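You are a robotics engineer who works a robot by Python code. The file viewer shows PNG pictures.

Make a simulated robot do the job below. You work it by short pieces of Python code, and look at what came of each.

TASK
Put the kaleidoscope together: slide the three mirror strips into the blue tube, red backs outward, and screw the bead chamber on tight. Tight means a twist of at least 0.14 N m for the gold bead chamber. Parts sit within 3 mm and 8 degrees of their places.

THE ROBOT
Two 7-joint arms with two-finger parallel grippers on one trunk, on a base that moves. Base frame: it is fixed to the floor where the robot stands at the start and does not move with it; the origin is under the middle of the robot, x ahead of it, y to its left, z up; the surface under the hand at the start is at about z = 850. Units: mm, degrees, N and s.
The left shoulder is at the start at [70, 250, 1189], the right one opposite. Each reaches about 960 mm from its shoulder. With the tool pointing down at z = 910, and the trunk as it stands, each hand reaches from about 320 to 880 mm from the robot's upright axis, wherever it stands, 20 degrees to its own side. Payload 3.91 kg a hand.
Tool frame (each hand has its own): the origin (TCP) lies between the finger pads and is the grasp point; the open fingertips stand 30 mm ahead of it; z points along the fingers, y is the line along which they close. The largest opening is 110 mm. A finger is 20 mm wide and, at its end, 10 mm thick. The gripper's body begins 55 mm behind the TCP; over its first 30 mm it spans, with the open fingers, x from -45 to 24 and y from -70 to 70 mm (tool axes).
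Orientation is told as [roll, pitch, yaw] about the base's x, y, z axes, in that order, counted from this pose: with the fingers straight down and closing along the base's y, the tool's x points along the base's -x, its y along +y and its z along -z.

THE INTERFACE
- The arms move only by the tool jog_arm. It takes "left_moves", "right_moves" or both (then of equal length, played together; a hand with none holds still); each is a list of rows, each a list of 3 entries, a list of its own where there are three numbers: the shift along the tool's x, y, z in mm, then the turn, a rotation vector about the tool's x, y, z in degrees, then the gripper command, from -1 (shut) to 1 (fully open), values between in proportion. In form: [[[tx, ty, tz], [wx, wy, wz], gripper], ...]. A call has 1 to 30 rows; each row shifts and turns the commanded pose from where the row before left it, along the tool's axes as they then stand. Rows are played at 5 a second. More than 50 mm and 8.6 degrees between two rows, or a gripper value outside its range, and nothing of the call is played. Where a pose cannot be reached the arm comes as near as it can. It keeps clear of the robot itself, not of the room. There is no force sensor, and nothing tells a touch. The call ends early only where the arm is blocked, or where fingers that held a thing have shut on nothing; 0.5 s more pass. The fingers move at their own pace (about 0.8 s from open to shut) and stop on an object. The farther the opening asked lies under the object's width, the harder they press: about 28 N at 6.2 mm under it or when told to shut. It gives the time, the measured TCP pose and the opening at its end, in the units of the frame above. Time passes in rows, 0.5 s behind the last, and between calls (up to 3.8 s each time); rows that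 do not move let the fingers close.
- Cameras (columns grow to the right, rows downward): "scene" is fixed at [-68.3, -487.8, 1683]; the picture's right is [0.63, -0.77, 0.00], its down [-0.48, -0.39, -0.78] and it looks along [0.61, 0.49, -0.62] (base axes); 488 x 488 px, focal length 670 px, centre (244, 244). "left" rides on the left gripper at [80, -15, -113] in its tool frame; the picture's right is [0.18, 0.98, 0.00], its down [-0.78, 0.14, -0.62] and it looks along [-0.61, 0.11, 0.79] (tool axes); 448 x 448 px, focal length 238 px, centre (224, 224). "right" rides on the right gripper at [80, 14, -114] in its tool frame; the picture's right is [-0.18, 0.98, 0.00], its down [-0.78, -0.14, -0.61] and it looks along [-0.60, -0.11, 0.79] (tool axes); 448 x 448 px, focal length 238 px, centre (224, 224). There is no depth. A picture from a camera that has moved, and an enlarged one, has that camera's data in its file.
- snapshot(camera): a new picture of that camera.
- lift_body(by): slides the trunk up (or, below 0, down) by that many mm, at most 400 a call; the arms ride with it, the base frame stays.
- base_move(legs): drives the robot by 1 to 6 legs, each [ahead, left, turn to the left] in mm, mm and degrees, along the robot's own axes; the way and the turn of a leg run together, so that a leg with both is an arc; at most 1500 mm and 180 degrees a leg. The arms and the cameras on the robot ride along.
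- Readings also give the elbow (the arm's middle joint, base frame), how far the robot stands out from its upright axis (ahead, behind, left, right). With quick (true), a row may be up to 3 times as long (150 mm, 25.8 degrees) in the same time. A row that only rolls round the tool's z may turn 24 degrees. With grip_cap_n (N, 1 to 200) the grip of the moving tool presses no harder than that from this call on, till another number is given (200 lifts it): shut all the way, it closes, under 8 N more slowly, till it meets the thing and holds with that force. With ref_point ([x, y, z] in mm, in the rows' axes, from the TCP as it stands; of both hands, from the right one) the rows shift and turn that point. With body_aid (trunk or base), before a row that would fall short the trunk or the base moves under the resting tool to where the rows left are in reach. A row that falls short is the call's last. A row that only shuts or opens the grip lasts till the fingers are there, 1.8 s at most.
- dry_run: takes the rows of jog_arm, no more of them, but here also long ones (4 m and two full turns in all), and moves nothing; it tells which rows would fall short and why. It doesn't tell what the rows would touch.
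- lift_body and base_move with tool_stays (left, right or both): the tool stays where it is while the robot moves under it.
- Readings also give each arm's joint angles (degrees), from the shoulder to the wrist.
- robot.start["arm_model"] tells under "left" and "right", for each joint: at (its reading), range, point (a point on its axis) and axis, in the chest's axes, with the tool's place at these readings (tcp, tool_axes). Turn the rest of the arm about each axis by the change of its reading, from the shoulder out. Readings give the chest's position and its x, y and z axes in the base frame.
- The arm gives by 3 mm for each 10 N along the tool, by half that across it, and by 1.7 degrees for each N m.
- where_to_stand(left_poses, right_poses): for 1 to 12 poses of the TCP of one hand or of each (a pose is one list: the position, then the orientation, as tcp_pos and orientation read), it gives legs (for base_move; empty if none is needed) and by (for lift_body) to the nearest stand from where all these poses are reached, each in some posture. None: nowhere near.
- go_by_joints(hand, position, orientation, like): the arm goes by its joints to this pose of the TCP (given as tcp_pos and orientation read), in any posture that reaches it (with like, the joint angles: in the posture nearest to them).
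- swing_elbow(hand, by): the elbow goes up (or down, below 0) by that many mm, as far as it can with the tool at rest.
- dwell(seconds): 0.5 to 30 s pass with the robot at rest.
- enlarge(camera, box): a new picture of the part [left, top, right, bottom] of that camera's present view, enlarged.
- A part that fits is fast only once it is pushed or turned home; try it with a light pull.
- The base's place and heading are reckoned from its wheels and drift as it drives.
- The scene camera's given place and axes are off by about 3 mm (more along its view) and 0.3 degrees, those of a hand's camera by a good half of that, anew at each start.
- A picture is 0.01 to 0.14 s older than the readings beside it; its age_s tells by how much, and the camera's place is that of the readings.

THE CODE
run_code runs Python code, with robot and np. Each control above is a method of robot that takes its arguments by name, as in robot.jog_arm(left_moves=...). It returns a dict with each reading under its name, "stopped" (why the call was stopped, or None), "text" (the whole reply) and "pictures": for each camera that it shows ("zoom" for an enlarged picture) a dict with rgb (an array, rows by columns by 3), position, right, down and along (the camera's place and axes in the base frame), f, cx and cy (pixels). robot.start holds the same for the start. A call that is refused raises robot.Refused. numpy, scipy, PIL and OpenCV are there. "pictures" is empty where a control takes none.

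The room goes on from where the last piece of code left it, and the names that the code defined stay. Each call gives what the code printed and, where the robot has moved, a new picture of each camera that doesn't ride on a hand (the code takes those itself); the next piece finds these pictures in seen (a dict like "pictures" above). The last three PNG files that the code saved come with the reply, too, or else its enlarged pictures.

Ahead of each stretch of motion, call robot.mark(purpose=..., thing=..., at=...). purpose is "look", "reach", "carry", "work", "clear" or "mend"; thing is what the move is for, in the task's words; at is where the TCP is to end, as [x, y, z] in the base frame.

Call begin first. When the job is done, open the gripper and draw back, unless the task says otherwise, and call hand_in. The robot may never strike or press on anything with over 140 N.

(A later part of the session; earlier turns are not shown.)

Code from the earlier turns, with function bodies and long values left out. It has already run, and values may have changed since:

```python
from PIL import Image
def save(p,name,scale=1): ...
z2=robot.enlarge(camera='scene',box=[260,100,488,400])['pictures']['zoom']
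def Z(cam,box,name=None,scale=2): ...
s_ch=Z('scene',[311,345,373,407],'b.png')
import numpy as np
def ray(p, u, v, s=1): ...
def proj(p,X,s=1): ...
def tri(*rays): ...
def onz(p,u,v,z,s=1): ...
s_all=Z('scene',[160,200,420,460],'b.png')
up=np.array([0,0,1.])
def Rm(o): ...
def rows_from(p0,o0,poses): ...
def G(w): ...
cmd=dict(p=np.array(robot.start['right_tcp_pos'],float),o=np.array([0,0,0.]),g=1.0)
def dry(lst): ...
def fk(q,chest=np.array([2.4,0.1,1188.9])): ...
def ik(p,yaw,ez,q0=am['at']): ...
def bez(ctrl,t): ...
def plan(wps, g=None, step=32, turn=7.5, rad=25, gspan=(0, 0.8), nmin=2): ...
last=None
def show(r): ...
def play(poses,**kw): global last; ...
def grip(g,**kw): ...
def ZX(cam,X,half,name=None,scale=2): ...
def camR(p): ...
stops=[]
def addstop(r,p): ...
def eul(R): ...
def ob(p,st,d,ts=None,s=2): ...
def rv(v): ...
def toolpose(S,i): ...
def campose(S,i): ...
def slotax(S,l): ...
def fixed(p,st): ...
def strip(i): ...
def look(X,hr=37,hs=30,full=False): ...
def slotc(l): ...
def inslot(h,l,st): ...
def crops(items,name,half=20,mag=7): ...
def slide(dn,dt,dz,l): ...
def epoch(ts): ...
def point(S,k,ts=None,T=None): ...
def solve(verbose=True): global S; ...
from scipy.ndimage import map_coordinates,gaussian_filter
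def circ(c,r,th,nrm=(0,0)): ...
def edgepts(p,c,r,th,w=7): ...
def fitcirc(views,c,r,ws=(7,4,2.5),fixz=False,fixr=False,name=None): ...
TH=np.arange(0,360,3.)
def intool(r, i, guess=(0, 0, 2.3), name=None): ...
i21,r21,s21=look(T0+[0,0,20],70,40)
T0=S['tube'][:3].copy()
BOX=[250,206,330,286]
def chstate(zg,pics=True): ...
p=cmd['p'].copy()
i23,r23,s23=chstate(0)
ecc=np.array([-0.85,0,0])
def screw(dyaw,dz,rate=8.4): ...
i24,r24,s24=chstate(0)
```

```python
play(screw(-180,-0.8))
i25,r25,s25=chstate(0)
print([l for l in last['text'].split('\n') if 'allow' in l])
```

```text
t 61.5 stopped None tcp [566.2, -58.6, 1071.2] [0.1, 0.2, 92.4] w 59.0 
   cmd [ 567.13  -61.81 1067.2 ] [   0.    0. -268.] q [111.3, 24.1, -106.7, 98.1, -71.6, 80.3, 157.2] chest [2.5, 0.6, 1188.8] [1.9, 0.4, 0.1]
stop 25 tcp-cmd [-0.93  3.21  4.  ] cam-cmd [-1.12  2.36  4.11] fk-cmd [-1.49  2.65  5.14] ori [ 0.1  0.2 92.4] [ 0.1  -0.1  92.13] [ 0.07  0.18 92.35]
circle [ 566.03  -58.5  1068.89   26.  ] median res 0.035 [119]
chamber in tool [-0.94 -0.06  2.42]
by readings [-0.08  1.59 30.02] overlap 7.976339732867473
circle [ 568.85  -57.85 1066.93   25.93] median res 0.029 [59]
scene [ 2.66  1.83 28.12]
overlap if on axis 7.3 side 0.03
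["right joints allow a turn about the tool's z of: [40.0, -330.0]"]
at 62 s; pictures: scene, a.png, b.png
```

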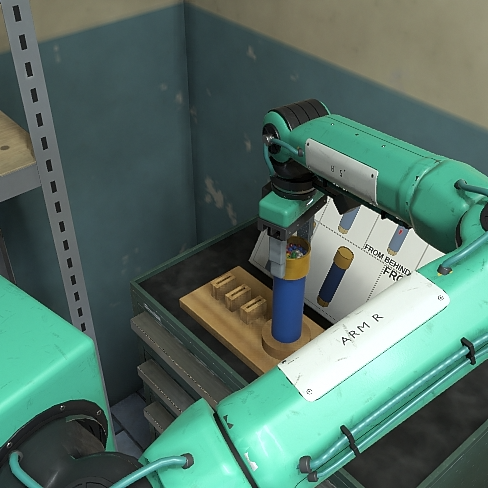

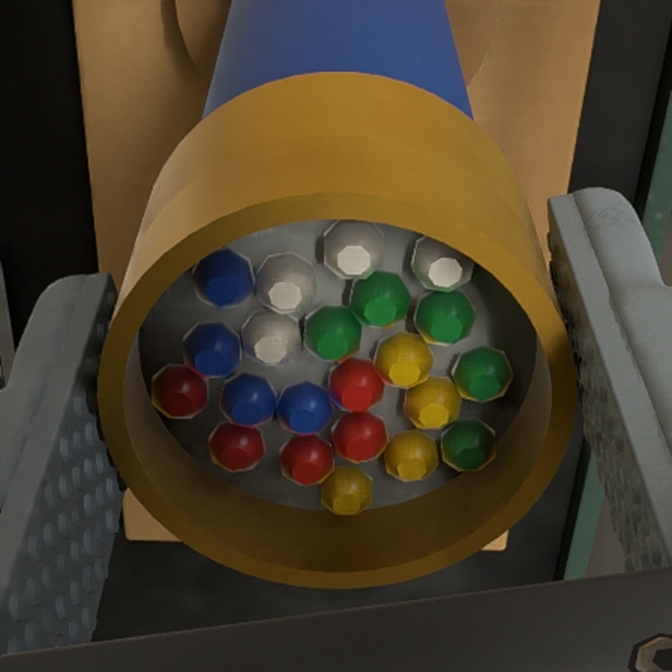

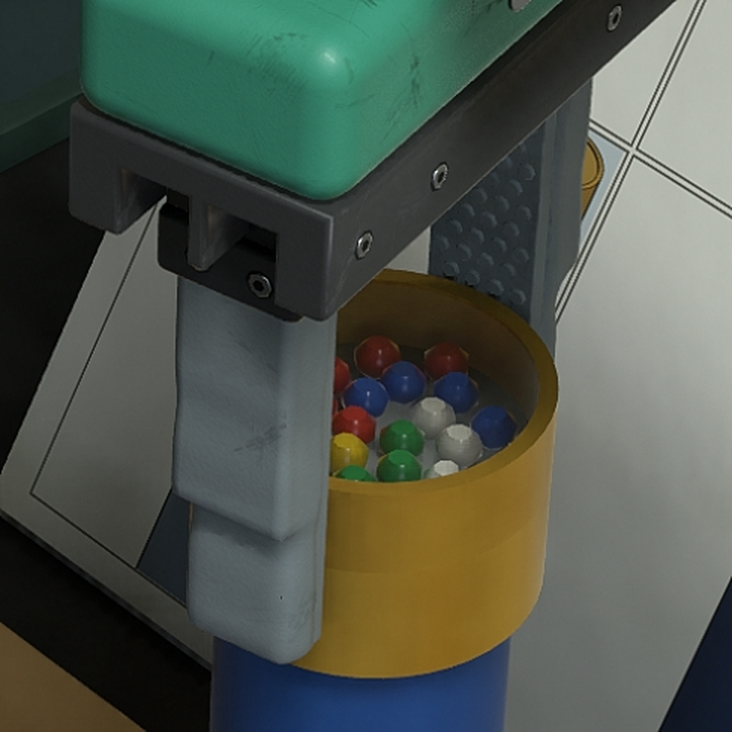

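```python
def rewind(cen,z,yaw=52):
    global ecc
    p=np.array([cen[0],cen[1],z]);o0=cmd['o'].copy()
    ps=[(np.r_[cmd['p'][:2],z],o0,-1),(np.r_[cmd['p'][:2],z],o0,G(72)),(p,o0+[0,0,8],G(72))]
    v=np.r_[0.7,np.ones(13),0.7,0.35];f=np.cumsum(v)/v.sum()
    ps+=[(p,np.array([0,0,o0[2]+8+(yaw-o0[2]-8)*x]),G(72)) for x in f]
    ecc=np.zeros(3)
    return ps
ps=rewind([567.0,-61.3],1069.8)
print(robot.dry_run(right_moves=rows_from(cmd['p'],cmd['o'],ps))['text'])
play(ps)
i26,r26,s26=chstate(0)
```

```text
every row is in reach
t 65.9 stopped None tcp [564.9, -58.6, 1071.5] [0.3, 0.0, 52.1] w 72.1 
   cmd [ 567.   -61.3 1069.8] [ 0.  0. 52.] q [96.5, 25.8, -87.4, 98.3, -83.2, 94.4, -159.3] chest [2.7, 0.4, 1188.4] [1.9, 0.4, 0.1]
stop 26 tcp-cmd [-2.1  2.7  1.7] cam-cmd [-1.07  3.04  1.82] fk-cmd [-2.79  3.28  2.76] ori [ 0.3  0.  52.1] [ 0.22 -0.19 52.04] [ 0.23  0.02 52.21]
circle [ 566.74  -58.35 1069.92   26.  ] median res 0.006 [128]
chamber in tool [-0.43 -0.7   1.69]
by readings [ 0.03  1.16 31.06] overlap 6.943325117139011
circle [ 566.52  -59.09 1068.78   25.93] median res 0.006 [119]
scene [ 0.32  0.59 29.98]
overlap if on axis 7.55 side 0.31
at 66 s; pictures: scene, a.png, b.png
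```

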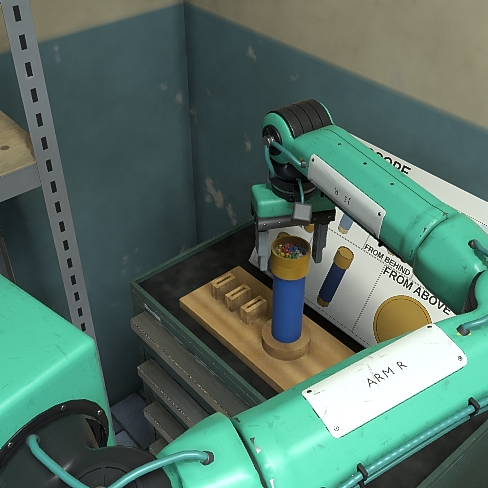

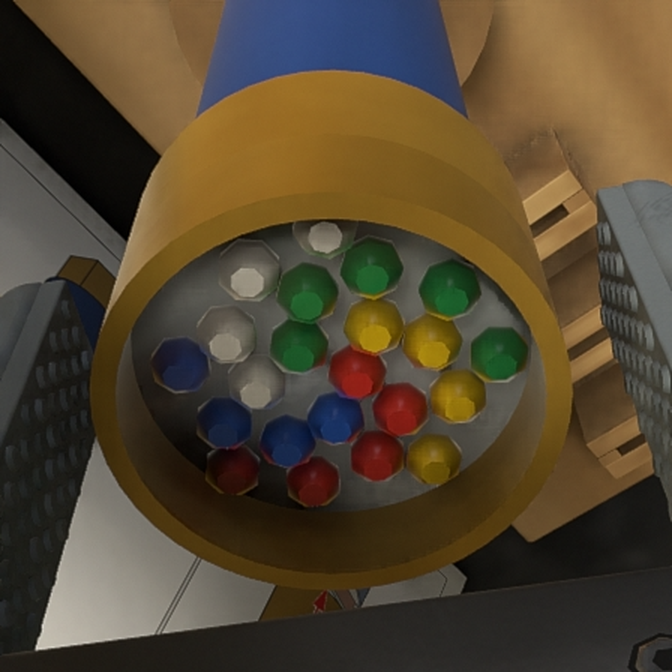

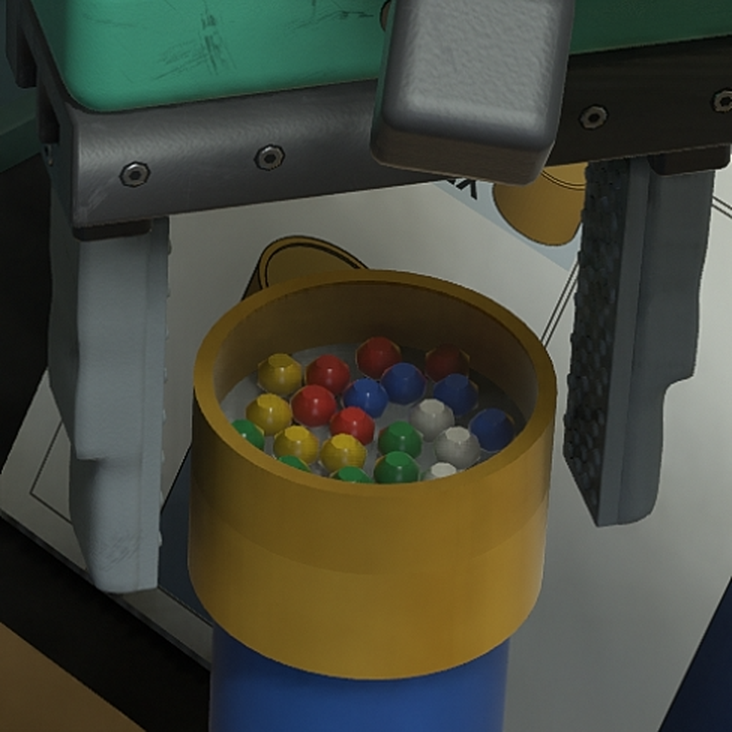

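```python
def polar(p,c):
    th=np.radians(np.arange(0,360,0.5));out=[]
    im=gaussian_filter(p['rgb'].astype(float),(1,1,0));chm=im/(im.sum(-1,keepdims=True)+15)
    for r in np.arange(5,15.1,1):
        uv=proj(p,circ(c,r,th));out.append(np.stack([map_coordinates(chm[...,k],[uv[:,1]-.5,uv[:,0]-.5],order=1) for k in range(3)],-1))
    A=np.array(out);return A-A.mean(1,keepdims=True)
import io,contextlib
def beadangle(r,i,guess=(-0.3,0,2)):
    # turn of the chamber against the hand since it was first picked up (ccw from above)
    with contextlib.redirect_stdout(io.StringIO()): e=intool(r,i,guess=guess)
    p,R=toolpose(S,i);A=polar(fixed(r,i),p+R@(e+[0,0,10]))
    cc=np.fft.ifft((np.fft.fft(A,axis=1)*np.conj(np.fft.fft(A0,axis=1))).sum((0,2))).real
    j=cc.argmax();a,b,c=cc[j-1],cc[j],cc[(j+1)%720];ang=(j+0.5*(a-c)/(a-2*b+c))/2
    return (ang-(eul(R)[2]-yaw0)+180)%360-180,e
p,R=toolpose(S,i21);A0=polar(fixed(r21,i21),p+R@np.array([-0.94,-0.06,12.55]));yaw0=eul(R)[2]
for r,i in ((r23,i23),(r24,i24),(r25,i25),(r26,i26)): print(beadangle(r,i))
def slipnow():
    p=robot.snapshot(camera='right')['pictures']['right']
    with contextlib.redirect_stdout(io.StringIO()): i=addstop(last,p)
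    a,e=beadangle(Z('right',[153,125,293,265]),i);s=stops[i]
    print('   chamber vs hand',round(a,1),e,'z-cmd',((s['tcp']+s['pc'])/2-s['cmd']),'yaw lag',round((last['right_orientation'][2]-cmd['o'][2]+180)%360-180,2))
    return a
p=cmd['p']+[0.2,-0.1,0]
play([(p,cmd['o'],G(64)),(p,cmd['o'],-1)],grip_cap_n=10)
a0=slipnow();ecc=np.array([-0.3,0,0])
for k,dz in enumerate((-1.6,-0.55,-0.55,-0.55)):
    play(screw(-80,dz));a=slipnow()
    if abs(a-a0)>3: break
i27,r27,s27=chstate(0)
```

```text
(np.float64(0.05702948084658033), array([-0.87, -0.06,  2.42]))
(np.float64(-0.03393910131421762), array([-0.84, -0.02,  2.41]))
(np.float64(0.07659156029706082), array([-0.94, -0.06,  2.42]))
(np.float64(40.53683816107781), array([-0.42, -0.7 ,  1.69]))
t 67.2 stopped None tcp [564.9, -58.8, 1071.2] [-0.1, 0.0, 51.9] w 59.5 
   cmd [ 567.2  -61.4 1069.8] [ 0.  0. 52.] q [96.5, 25.8, -87.5, 98.6, -83.6, 94.3, -158.9] chest [2.9, 0.5, 1188.4] [1.9, 0.4, 0.1]
   chamber vs hand 40.2 [-1.   -0.06  1.94] z-cmd [-2.35  2.87  1.21] yaw lag -0.1
t 69.8 stopped None tcp [565.0, -59.8, 1069.8] [0.1, 0.0, -28.1] w 59.5 
   cmd [ 567.12  -61.02 1068.2 ] [  0.   0. -28.] q [98.8, 25.9, -90.6, 98.4, -81.8, 91.9, -79.3] chest [2.4, 0.6, 1188.6] [1.9, 0.4, 0.1]
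   chamber vs hand 39.0 [-1.08 -0.06  2.08] z-cmd [-0.92  1.16  1.11] yaw lag -0.1
t 72.3 stopped None tcp [564.9, -59.6, 1069.2] [-0.1, 0.2, -108.2] w 59.5 
   cmd [ 567.48  -60.88 1067.65] [   0.    0. -108.] q [101.6, 25.8, -94.3, 98.4, -79.7, 89.0, 0.3] chest [2.3, 0.5, 1188.9] [1.9, 0.4, 0.1]
   chamber vs hand 40.1 [-0.93 -0.05  2.04] z-cmd [-1.56  1.66  2.14] yaw lag -0.2
t 74.9 stopped None tcp [565.1, -59.9, 1068.7] [0.1, -0.2, 171.4] w 59.5 
   cmd [ 567.68  -61.21 1067.1 ] [   0.    0. -188.] q [105.9, 25.3, -99.8, 98.2, -76.2, 85.2, 79.7] chest [2.3, 0.5, 1188.0] [1.9, 0.4, 0.1]
   chamber vs hand 41.5 [-0.97 -0.09  1.79] z-cmd [-2.5   1.45  1.57] yaw lag -0.6
t 77.4 stopped None tcp [564.6, -60.8, 1068.7] [-0.1, 0.0, 91.7] w 59.5 
   cmd [ 567.4   -61.46 1066.55] [   0.    0. -268.] q [110.4, 24.4, -105.9, 98.5, -72.7, 80.4, 158.4] chest [1.4, 0.8, 1189.9] [1.9, 0.4, 0.1]
   chamber vs hand 40.6 [-0.96 -0.13  1.71] z-cmd [-1.86  1.88  1.95] yaw lag -0.3
stop 32 tcp-cmd [-2.8   0.66  2.15] cam-cmd [-0.93  3.1   1.74] fk-cmd [-3.36  2.96  3.7 ] ori [-0.1  0.  91.7] [-0.1  -0.19 91.58] [-0.24 -0.04 91.69]
circle [ 566.58  -57.4  1066.59   26.  ] median res 0.012 [121]
chamber in tool [-0.96 -0.13  1.71]
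by readings [-0.55  1.06 27.99] overlap 10.012392442054534
circle [ 563.32  -60.94 1069.9    25.93] median res 0.041 [64]
scene [-2.88 -1.27 31.1 ]
overlap if on axis 9.38 side 0.56
at 77 s; pictures: scene, a.png, b.png
```

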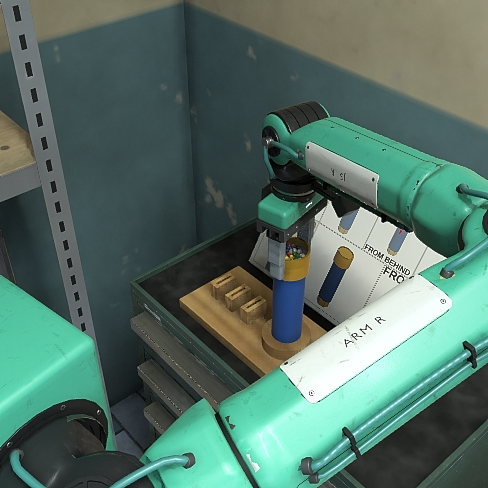

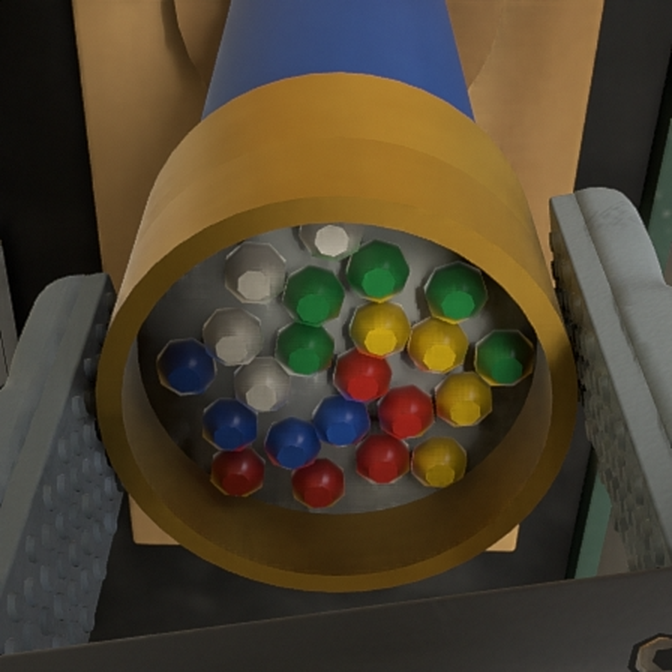

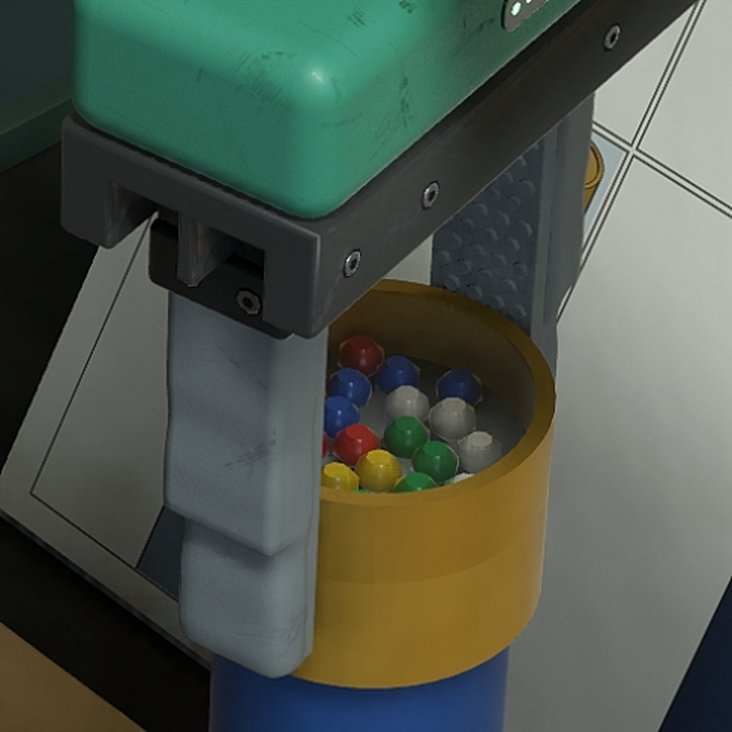

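```python
ps=rewind([567.8,-61.1],1067.9)
ps+=[(ps[-1][0],ps[-1][1],-1)]
play(ps)
a0=slipnow();ecc=np.array([-0.3,0,0])
print(last['right_grip_width']);assert last['right_grip_width']<60.5
for k,dz in enumerate((-1.4,-0.5,-0.5,-0.5)):
    play(screw(-80,dz));a=slipnow()
    if abs(a-a0)>3: break
i28,r28,s28=chstate(0)
```

```text
t 83.3 stopped None tcp [567.3, -59.3, 1067.5] [0.2, 0.0, 52.0] w 58.0 
   cmd [ 567.8  -61.1 1067.9] [ 0.  0. 52.] q [95.7, 25.7, -87.2, 98.1, -84.1, 94.4, -159.3] chest [2.3, 0.2, 1190.0] [1.9, 0.4, 0.1]
   chamber vs hand 80.7 [ 0.3  -0.05  0.19] z-cmd [-0.26  2.41 -0.66] yaw lag 0.0
58.0
t 85.9 stopped None tcp [566.2, -60.1, 1066.7] [-0.1, -0.1, -28.0] w 57.8 
   cmd [ 567.72  -60.72 1066.5 ] [  0.   0. -28.] q [98.3, 25.8, -90.5, 98.4, -82.2, 92.1, -79.4] chest [2.1, 0.2, 1189.5] [1.9, 0.4, 0.1]
   chamber vs hand 79.9 [ 0.67 -0.05 -0.16] z-cmd [-1.49  1.01 -0.36] yaw lag 0.0
t 88.4 stopped None tcp [566.3, -59.6, 1066.3] [-0.1, 0.1, -108.0] w 57.7 
   cmd [ 568.08  -60.58 1066.  ] [   0.    0. -108.] q [101.7, 25.7, -94.7, 98.4, -79.5, 88.8, 0.2] chest [2.0, -1.1, 1188.3] [1.9, 0.4, 0.1]
   chamber vs hand 78.5 [ 0.76 -0.02 -0.17] z-cmd [-1.53  0.65 -0.12] yaw lag 0.0
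t 91.0 stopped None tcp [567.9, -59.9, 1065.2] [0.0, -0.3, 172.0] w 57.7 
   cmd [ 568.28  -60.91 1065.5 ] [   0.    0. -188.] q [104.9, 25.2, -99.2, 98.1, -76.9, 85.5, 79.3] chest [2.0, -0.2, 1189.9] [1.9, 0.4, 0.1]
   chamber vs hand 81.7 [ 0.87 -0.02 -0.49] z-cmd [-0.95  1.33  0.15] yaw lag 0.0
t 93.9 stopped None tcp [564.9, -58.7, 1066.5] [0.0, -0.1, 92.1] w 57.7 
   cmd [ 568.    -61.16 1065.  ] [   0.    0. -268.] q [109.6, 24.4, -105.1, 98.4, -73.1, 81.0, 158.2] chest [1.9, -0.2, 1189.3] [1.9, 0.4, 0.1]
   chamber vs hand 81.4 [ 0.41 -0.05 -0.01] z-cmd [-2.62  2.83  1.24] yaw lag 0.1
stop 38 tcp-cmd [-3.1   2.46  1.5 ] cam-cmd [-2.15  3.2   0.99] fk-cmd [-4.15  2.8   2.63] ori [ 0.  -0.1 92.1] [ 0.14 -0.3  92.03] [ 0.08 -0.06 92.11]
circle [ 565.92  -58.38 1066.01   26.  ] median res 0.04 [120]
chamber in tool [ 0.42 -0.05 -0.03]
by readings [-0.75  0.93 27.47] overlap 10.534593210777302
circle [ 567.07  -59.36 1065.34   25.93] median res 0.028 [63]
scene [ 0.87  0.32 26.54]
overlap if on axis 10.74 side 0.22
at 94 s; pictures: scene, a.png, b.png
```

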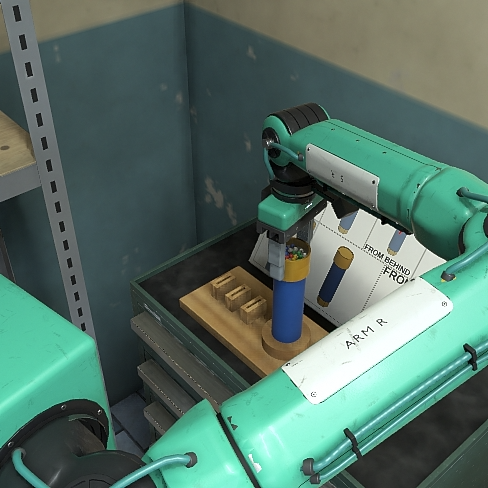

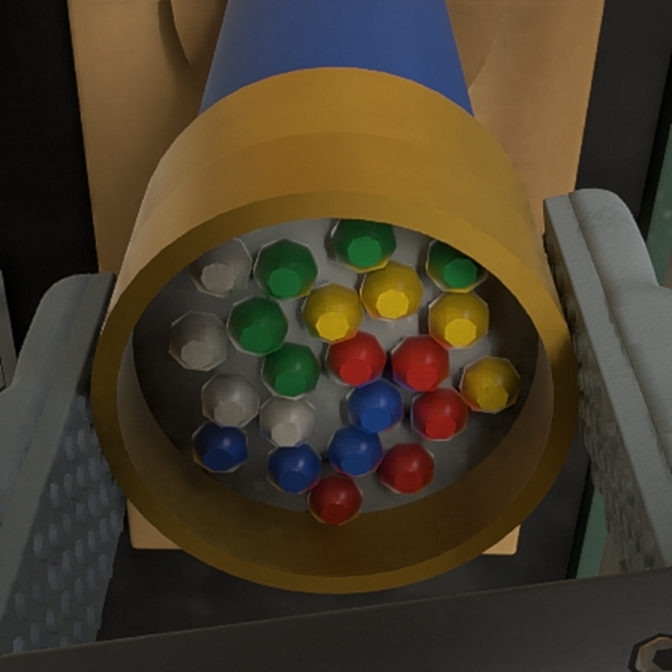

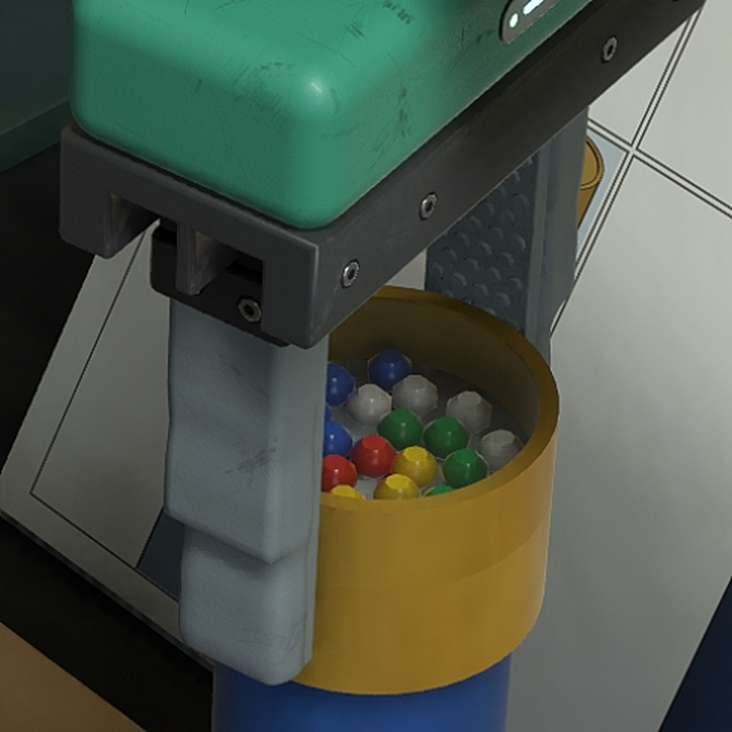

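```python
ez={22:2.57,23:2.41,24:2.41,25:2.42,26:1.69,27:1.94,28:2.08,29:2.04,30:1.79,31:1.71,33:0.19,34:-0.16,35:-0.17,36:-0.49,37:0}
for i,e in ez.items():
    s=stops[i];z=np.array([s['tcp'][2],s['pc'][2],s['fk'][2]-1.4]);print(i,s['o'][2],s['w'],38-(z-e-T0[2]),round(38-(z.mean()-e-T0[2]),2), 'yaw',[round((eul(s[k])[2]-s['o'][2]+180)%360-180,2) for k in ('R','Rc','Rf')])
ZX('right',[566,-60,895],40,'a.png');ZX('scene',[566,-60,900],36,'b.png');ZX('scene',[566,-60,1000],60,'c.png')
print(last['text'])
```

```text
22 52.0 59.0 [6.07 6.01 6.43] 6.17 yaw [np.float64(0.0), np.float64(-0.16), np.float64(0.0)]
23 52.0 59.0 [5.81 6.51 6.25] 6.19 yaw [np.float64(-0.1), np.float64(-0.03), np.float64(0.08)]
24 -88.0 59.0 [6.91 7.56 7.01] 7.16 yaw [np.float64(0.0), np.float64(-0.23), np.float64(-0.16)]
25 -268.0 59.0 [8.02 7.91 8.28] 8.07 yaw [np.float64(0.4), np.float64(0.13), np.float64(0.35)]
26 51.99999999999994 72.1 [6.99 6.88 7.33] 7.07 yaw [np.float64(0.1), np.float64(0.04), np.float64(0.21)]
27 51.99999999999994 59.5 [7.54 7.92 8.53] 8.0 yaw [np.float64(-0.1), np.float64(-0.14), np.float64(0.07)]
28 -28.000000000000057 59.5 [ 9.08 10.06  9.07] 9.41 yaw [np.float64(-0.1), np.float64(-0.17), np.float64(-0.09)]
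29 -108.00000000000006 59.5 [9.64 8.46 9.4 ] 9.17 yaw [np.float64(-0.2), np.float64(-0.33), np.float64(-0.15)]
30 -188.00000000000006 59.5 [9.89 9.94 9.53] 9.79 yaw [np.float64(-0.6), np.float64(-0.57), np.float64(-0.61)]
31 -268.00000000000006 59.5 [ 9.81 10.22  9.66] 9.9 yaw [np.float64(-0.3), np.float64(-0.42), np.float64(-0.31)]
33 51.99999999999994 58.0 [ 9.49 10.    9.64] 9.71 yaw [np.float64(0.0), np.float64(-0.06), np.float64(0.06)]
34 -28.000000000000057 57.8 [ 9.94 11.06  9.68] 10.23 yaw [np.float64(0.0), np.float64(-0.16), np.float64(0.11)]
35 -108.00000000000006 57.7 [10.33 11.18  9.89] 10.47 yaw [np.float64(0.0), np.float64(-0.13), np.float64(-0.03)]
36 -188.00000000000006 57.7 [11.11 10.22 10.15] 10.49 yaw [np.float64(0.0), np.float64(-0.14), np.float64(-0.0)]
37 -268.00000000000006 57.7 [10.3  10.82 10.58] 10.57 yaw [np.float64(0.1), np.float64(0.03), np.float64(0.11)]
time: 93.9
left_tcp_pos: [81.8, 263.5, 550.0]
left_orientation: [0.8, -5.0, -12.4]
left_grip_width: 110.0
left_joint angles: [-54.1, 14.2, -8.3, 114.6, 0.1, -54.2, 4.0]
left_elbow: [-233.0, 347.2, 945.7]
right_tcp_pos: [564.9, -58.7, 1066.5]
right_orientation: [0.0, -0.1, 92.1]
right_grip_width: 57.7
right_joint angles: [109.6, 24.4, -105.1, 98.4, -73.1, 81.0, 158.2]
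right_elbow: [422.9, -397.0, 1309.3]
right joints allow a turn about the tool's z of: [40.0, -330.0]
trunk travel left (down, up): [-624.0, 316.0]
robot x, y, heading: [1.9, 0.4, 0.1]
stands out: [623.0, 313.0, 412.0, 472.0]
chest position: [1.9, -0.2, 1189.3]
chest axes: [[1.0, 0.0, -0.002], [0.0, 1.0, -0.0002], [0.002, 0.0002, 1.0]]
at 94 s; pictures: a.png, b.png, c.png
```

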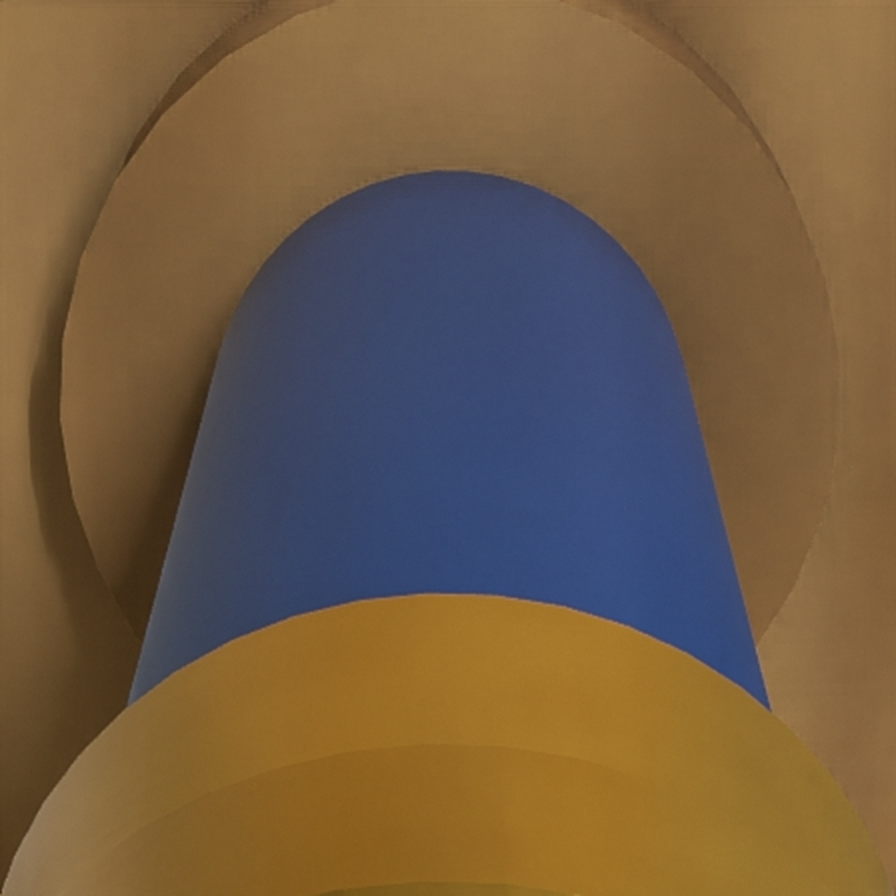

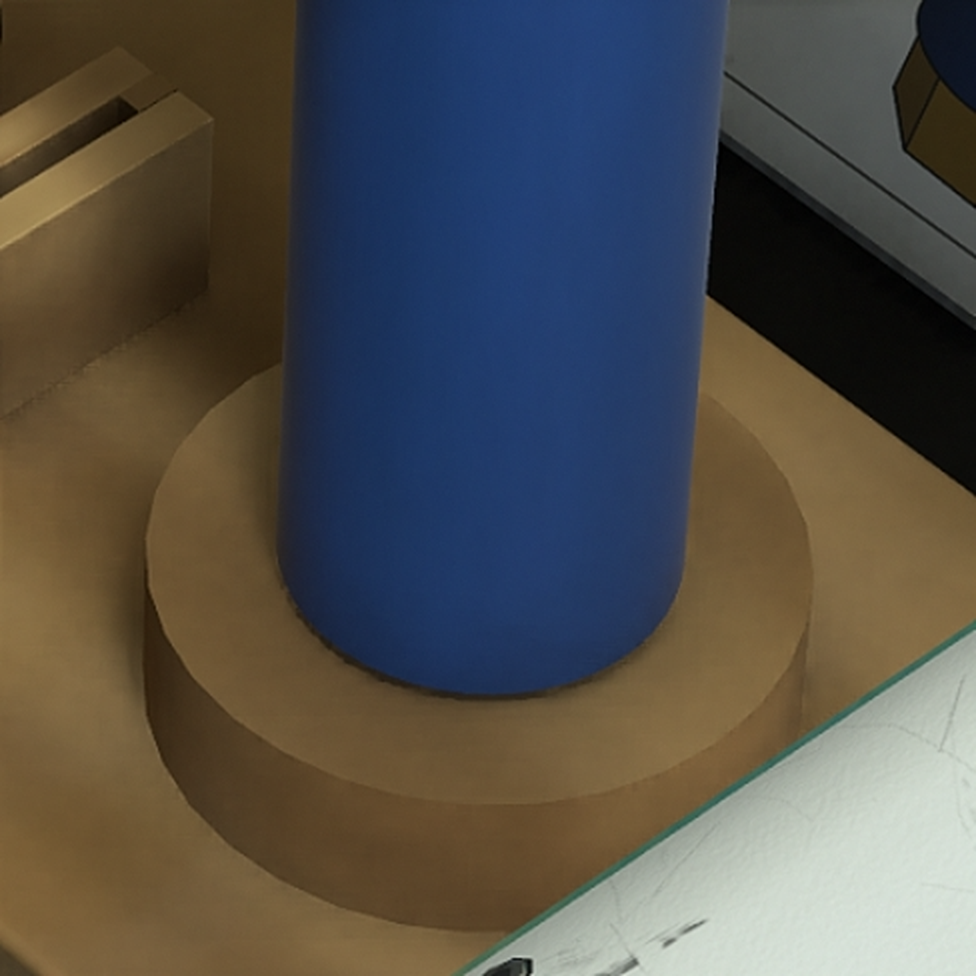

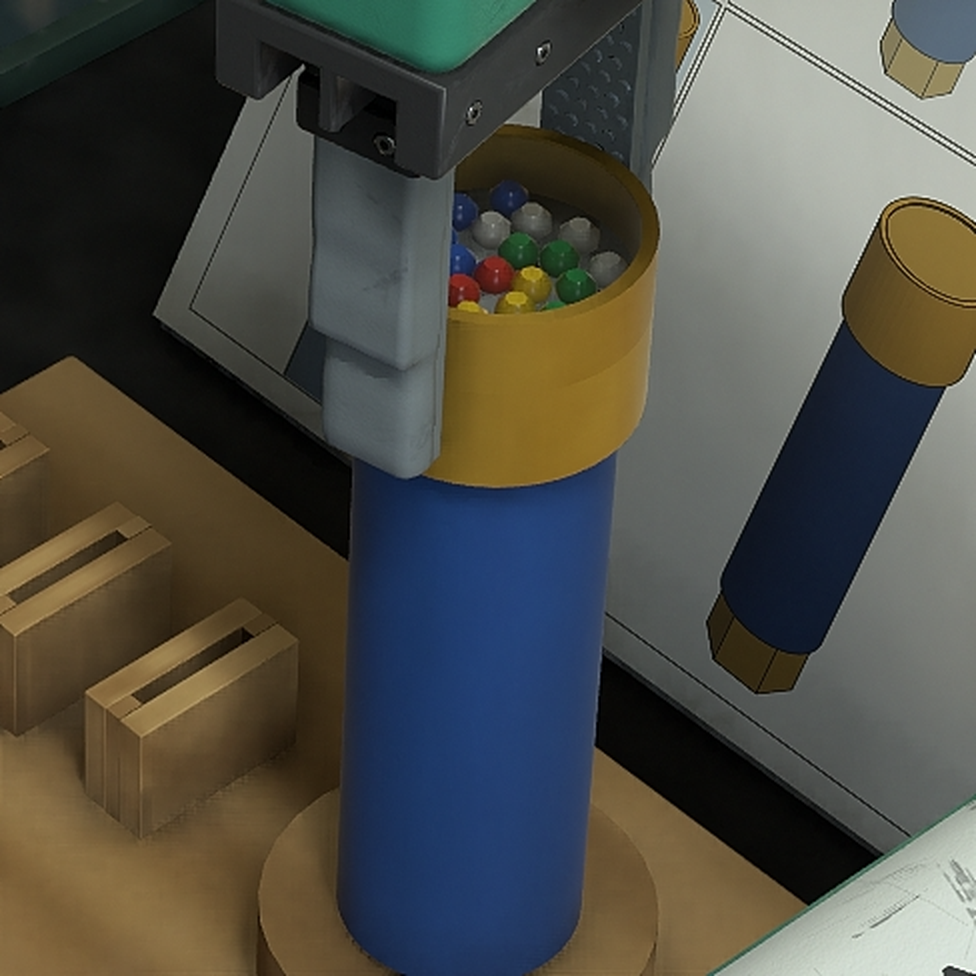

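```python
s_now=Z('scene',[160,200,420,460]);s_foot=ZX('scene',[566,-60,900],36)
def footz(p,zs=np.arange(886,900,0.05)):
    q=fixed(p,None);im=gaussian_filter(p['rgb'].astype(float),(0.6,0.6,0));b=im[...,2]-im[...,0];th=np.radians(np.arange(175,255,2.));v=[]
    for z in zs:
        uv=proj(q,circ([T0[0],T0[1],z],24,th));v.append(map_coordinates(b,[uv[:,1]-.5,uv[:,0]-.5],order=1).mean())
    v=np.array(v);return zs[np.argmin(np.abs(v-(v[0]+v[-1])/2))],v[0].round(),v[-1].round()
print(footz(s_all),footz(z2),footz(s_now),footz(s_foot))
u,v=proj(fixed(s_all,None),[566,-60,893]).astype(int)
out=Image.new('RGB',(1400,700))
for k,p in enumerate((s_all,s_now)): out.paste(Image.fromarray(p['rgb']).crop((u-50,v-40,u+50,v+60)).resize((700,700),Image.BICUBIC),(700*k,0))
out.save('a.png')
# floor of the bead chamber, from the first pictures
print(fitcirc([(fixed(s_ch,None),np.arange(-15,95,2.))],[546,-177.6,893],25.93,fixr=True,fixz=True))
```

```text
(np.float64(892.7499999999939), np.float64(-53.0), np.float64(63.0)) (np.float64(892.6999999999939), np.float64(-55.0), np.float64(66.0)) (np.float64(892.9499999999937), np.float64(-49.0), np.float64(60.0)) (np.float64(892.7499999999939), np.float64(-52.0), np.float64(59.0))
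circle [ 546.76 -177.18  893.     25.93] median res 0.029 [48]
[ 546.76 -177.18  893.     25.93]
at 94 s; pictures: a.png
```

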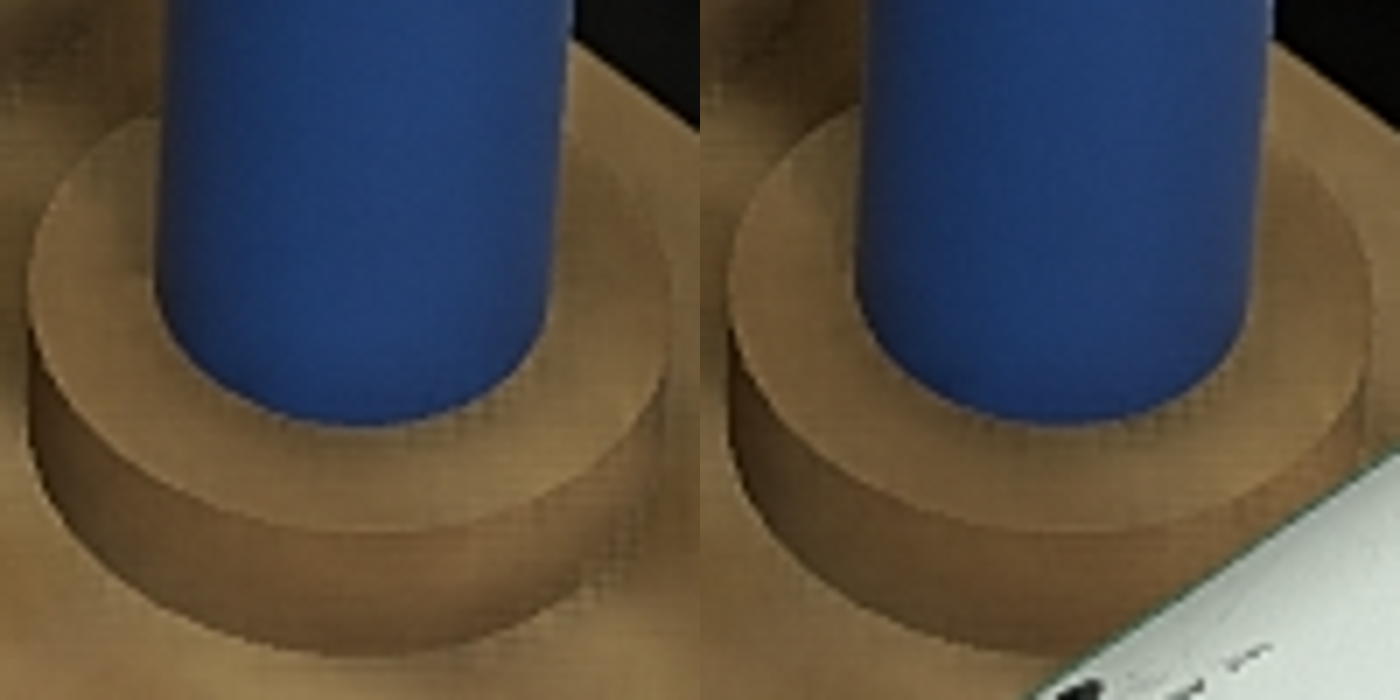

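```python
ps=rewind([567.9,-61.6],1067.5)
play(ps)
i29,r29,s29=chstate(0)
```

```text
t 98.5 stopped None tcp [565.7, -61.2, 1068.3] [0.0, 0.1, 52.3] w 71.8 
   cmd [ 567.9  -61.6 1067.5] [ 0.  0. 52.] q [96.5, 25.9, -87.8, 98.4, -83.5, 94.2, -159.4] chest [1.8, -0.3, 1189.2] [1.9, 0.4, 0.1]
stop 39 tcp-cmd [-2.2  0.4  0.8] cam-cmd [-2.12  2.61  0.32] fk-cmd [-3.94  1.5   3.07] ori [ 0.   0.1 52.3] [ 0.14 -0.04 52.14] [-0.06  0.11 52.25]
circle [ 566.24  -58.2  1064.03   26.  ] median res 0.009 [128]
chamber in tool [-0.91  0.11  3.8 ]
by readings [ 0.    0.36 25.46] overlap 12.54109157571338
circle [ 566.85  -59.05 1065.01   25.93] median res 0.003 [118]
scene [ 0.65  0.63 26.21]
overlap if on axis 11.07 side 0.15
at 98 s; pictures: scene, a.png, b.png
```

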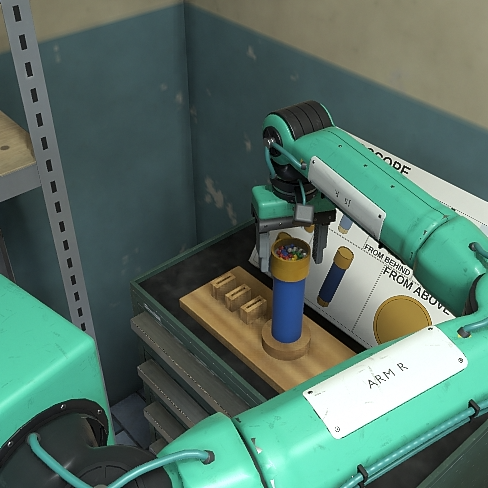

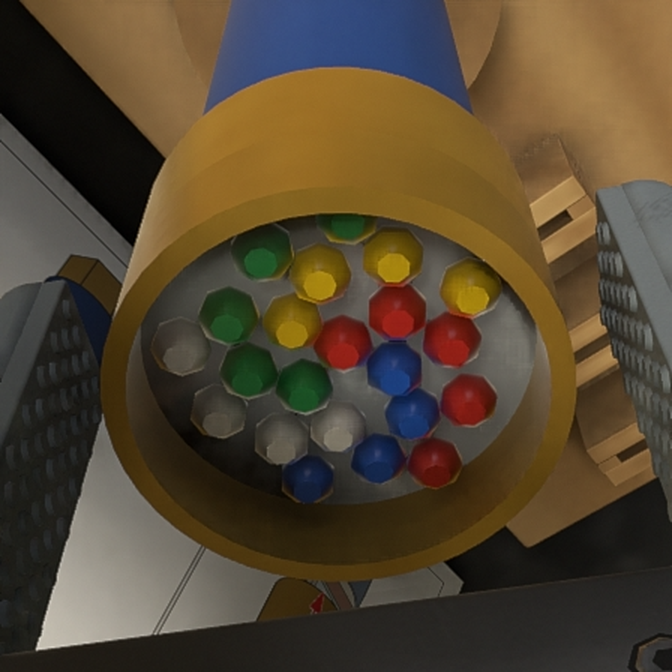

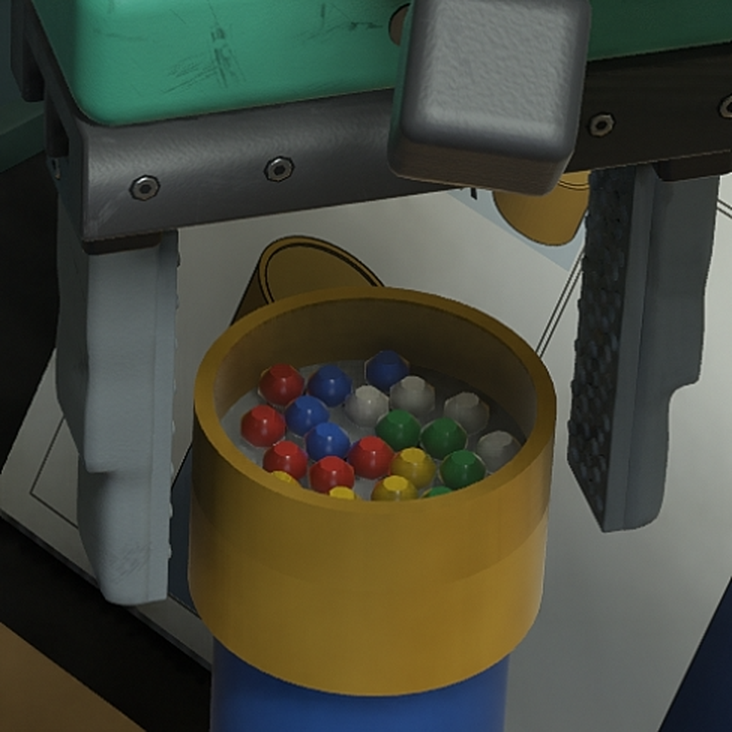

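```python
p=cmd['p']+[0.2,0.3,0]
play([(p,cmd['o'],G(64)),(p,cmd['o'],-1)],grip_cap_n=10)
a0=slipnow();ecc=np.array([-0.5,0,0])
for k,dz in enumerate((-1.3,-0.36,-0.36,-0.36,-0.36)):
    play(screw(-64,dz));a=slipnow()
    if abs(a-a0)>3.5: break
i30,r30,s30=chstate(0)
```

```text
t 100.4 stopped None tcp [566.5, -59.5, 1069.6] [0.1, 0.0, 51.9] w 59.4 
   cmd [ 568.1  -61.3 1067.5] [ 0.  0. 52.] q [96.5, 25.9, -87.7, 98.4, -83.5, 94.1, -159.1] chest [1.7, -0.3, 1189.2] [1.9, 0.4, 0.1]
   chamber vs hand 123.9 [ 1.99  0.52 -2.14] z-cmd [-1.51  2.03  2.17] yaw lag -0.1
t 102.6 stopped None tcp [565.5, -59.3, 1069.4] [-0.1, 0.1, -12.4] w 59.4 
   cmd [ 567.92  -60.8  1066.2 ] [  0.   0. -12.] q [97.5, 25.7, -89.1, 98.3, -82.8, 93.3, -94.6] chest [1.4, -0.4, 1188.5] [1.9, 0.4, 0.1]
   chamber vs hand 123.1 [ 2.03  0.49 -2.1 ] z-cmd [-2.01  1.44  3.25] yaw lag -0.4
t 104.8 stopped None tcp [565.1, -59.1, 1069.3] [0.0, -0.2, -75.7] w 59.5 
   cmd [ 568.29  -60.42 1065.84] [  0.   0. -76.] q [100.1, 25.7, -92.5, 98.3, -80.9, 90.5, -31.8] chest [1.5, -0.3, 1188.3] [1.9, 0.4, 0.1]
   chamber vs hand 124.6 [-1.2  -0.04  3.71] z-cmd [-2.77  0.96  2.8 ] yaw lag 0.3
t 107.1 stopped None tcp [567.4, -58.5, 1068.1] [-0.2, 0.1, -139.5] w 59.6 
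   cmd [ 568.79  -60.58 1065.48] [   0.    0. -140.] q [102.3, 25.7, -95.7, 98.3, -79.0, 88.0, 31.3] chest [2.5, 0.7, 1191.2] [1.9, 0.4, 0.1]
   chamber vs hand -171.4 [-1.37 -0.14  2.88] z-cmd [-1.42  1.28  1.69] yaw lag 0.5
stop 44 tcp-cmd [-1.39  2.08  2.62] cam-cmd [-1.45  0.48  0.75] fk-cmd [-3.35  2.16  4.25] ori [  -0.2    0.1 -139.5] [  -0.14   -0.07 -139.57] [  -0.12    0.02 -139.43]
circle [ 566.19  -60.89 1063.34   26.  ] median res 0.004 [130]
chamber in tool [-1.38 -0.14  2.89]
by readings [ 0.03 -0.4  25.47] overlap 12.528362031365987
circle [ 567.37  -59.03 1064.19   25.93] median res 0.004 [120]
scene [ 1.17  0.65 25.39]
overlap if on axis 11.54 side 0.12
at 107 s; pictures: scene, a.png, b.png
```

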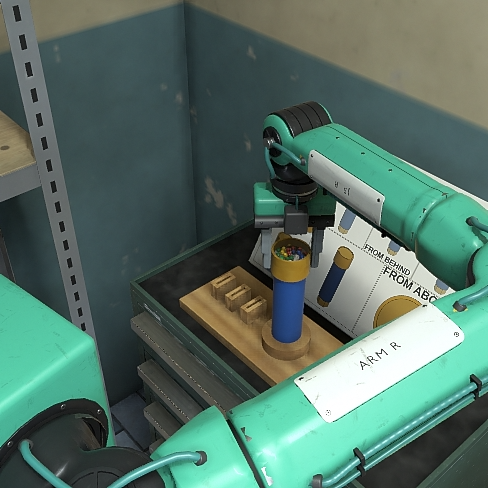

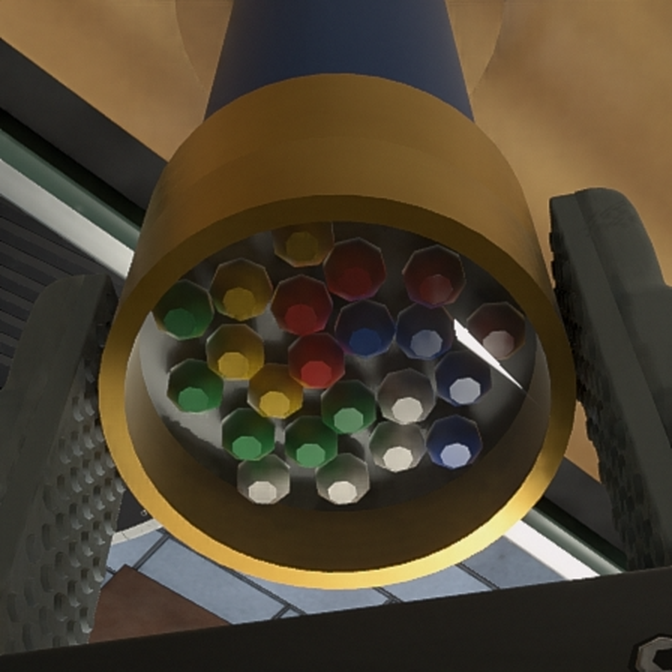

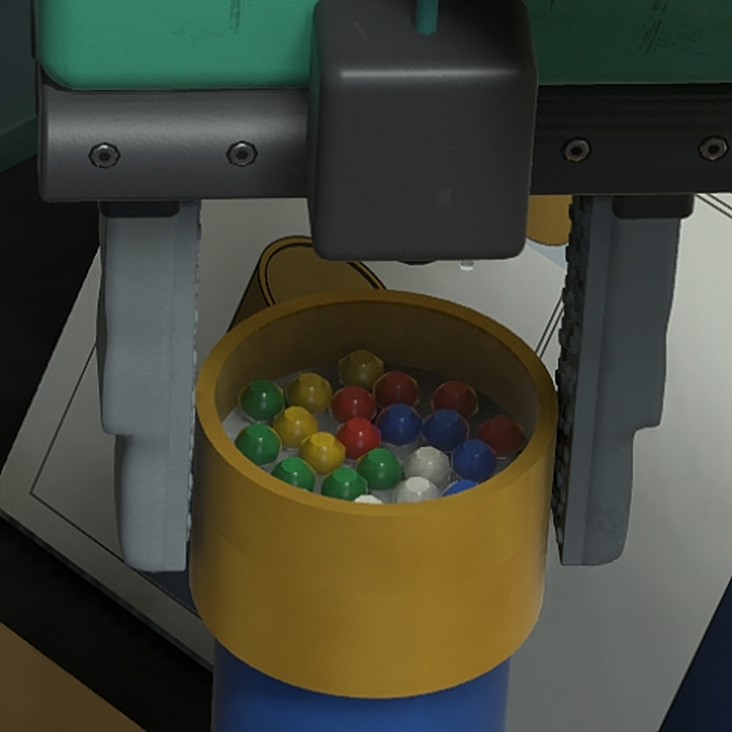

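```python
def worldang(s):
    with contextlib.redirect_stdout(io.StringIO()): x=fitcirc([(fixed(s,None),TH)],[T0[0],T0[1],T0[2]+26.5],25.93,fixr=True,fixz=True,ws=(7,4,2))
    return polar(fixed(s,None),x[:3]-[0,0,9])
def dang(A,B):
    cc=np.fft.ifft((np.fft.fft(A,axis=1)*np.conj(np.fft.fft(B,axis=1))).sum((0,2))).real
    j=cc.argmax();a,b,c=cc[j-1],cc[j],cc[(j+1)%720];return ((j+0.5*(a-c)/(a-2*b+c))/2+180)%360-180
W30=worldang(s30)
ps=[(cmd['p'].copy(),cmd['o'].copy(),-1)]+screw(-12,0,rate=3)
play(ps,grip_cap_n=14)
i31,r31,s31=chstate(0)
print('chamber turned by',dang(worldang(s31),W30),'vs hand',beadangle(r30,i30,(-1.3,0,3))[0],beadangle(r31,i31,(-1.3,0,3))[0])
```

```text
t 108.8 stopped None tcp [567.5, -58.1, 1068.1] [0.1, 0.1, -151.9] w 57.7 
   cmd [ 568.85  -60.67 1065.48] [   0.    0. -152.] q [102.8, 25.5, -96.3, 98.2, -78.8, 87.7, 43.8] chest [2.5, 0.7, 1191.2] [1.9, 0.4, 0.1]
stop 45 tcp-cmd [-1.35  2.57  2.62] cam-cmd [-2.03 -0.16  1.53] fk-cmd [-2.88  2.69  4.5 ] ori [   0.1    0.1 -151.9] [   0.05   -0.23 -152.04] [   0.13    0.03 -151.96]
circle [ 565.04  -61.67 1064.03   26.  ] median res 0.002 [130]
chamber in tool [-1.95 -0.1   2.98]
by readings [-0.8  -0.63 25.77] overlap 12.232668097952
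circle [ 566.42  -59.13 1064.58   25.93] median res 0.007 [120]
scene [ 0.22  0.55 25.78]
overlap if on axis 11.83 side 0.33
chamber turned by 0.34775762627316453 vs hand -171.3581048494043 -158.97847114898923
at 109 s; pictures: scene, a.png, b.png
```

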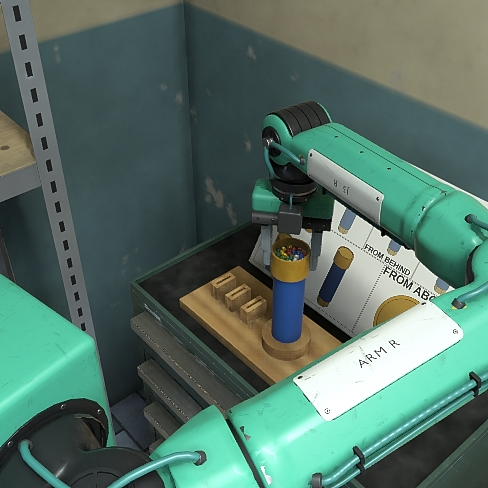

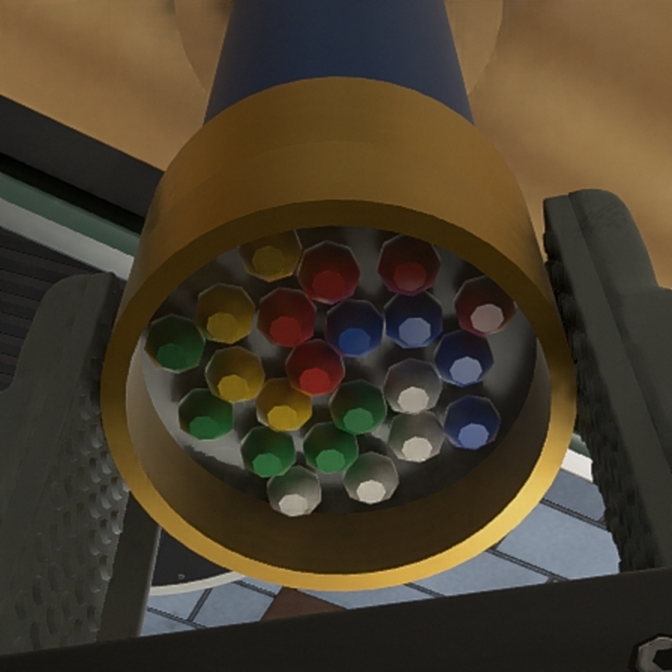

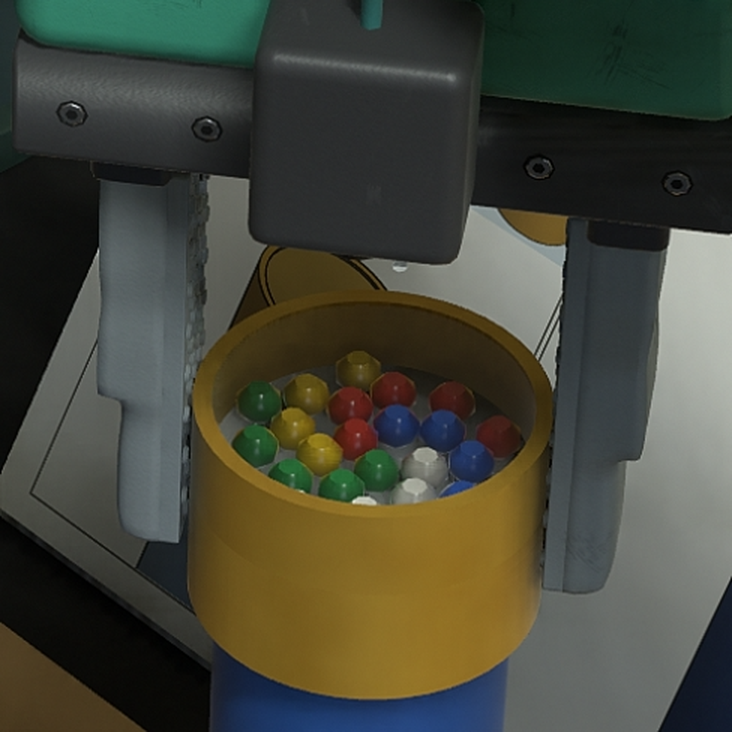

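```python
play(screw(-1.5,0,rate=1))
i32,r32,s32=chstate(0)
print('chamber turned by',dang(worldang(s32),W30),'vs hand',beadangle(r32,i32,(-1.9,0,3))[0])
for i in (i30,i31,i32):
    s=stops[i];print([round(float((eul(s[k])[2]-s['o'][2]+180)%360-180),2) for k in ('R','Rc','Rf')])
```

```text
t 109.7 stopped None tcp [567.4, -58.0, 1068.1] [0.2, -0.1, -152.7] w 57.7 
   cmd [ 568.86  -60.68 1065.48] [   0.     0.  -153.5] q [102.8, 25.4, -96.3, 98.2, -78.8, 87.7, 44.7] chest [2.5, 0.5, 1191.2] [1.9, 0.4, 0.1]
stop 46 tcp-cmd [-1.46  2.68  2.62] cam-cmd [-3.28  1.18  1.91] fk-cmd [-3.2   3.31  4.47] ori [   0.2   -0.1 -152.7] [   0.1    -0.29 -152.92] [   0.15    0.03 -152.76]
circle [ 563.77  -60.35 1064.48   26.  ] median res 0.008 [128]
chamber in tool [-1.97 -0.07  2.91]
by readings [-1.5   0.07 26.03] overlap 11.969771736422672
circle [ 566.18  -59.14 1064.72   25.93] median res 0.007 [120]
scene [-0.02  0.53 25.91]
overlap if on axis 11.86 side 0.45
chamber turned by 0.26737185940825725 vs hand -158.34498321835736
[0.5, 0.43, 0.57]
[0.1, -0.04, 0.04]
[0.8, 0.58, 0.74]
at 110 s; pictures: scene, a.png, b.png
```

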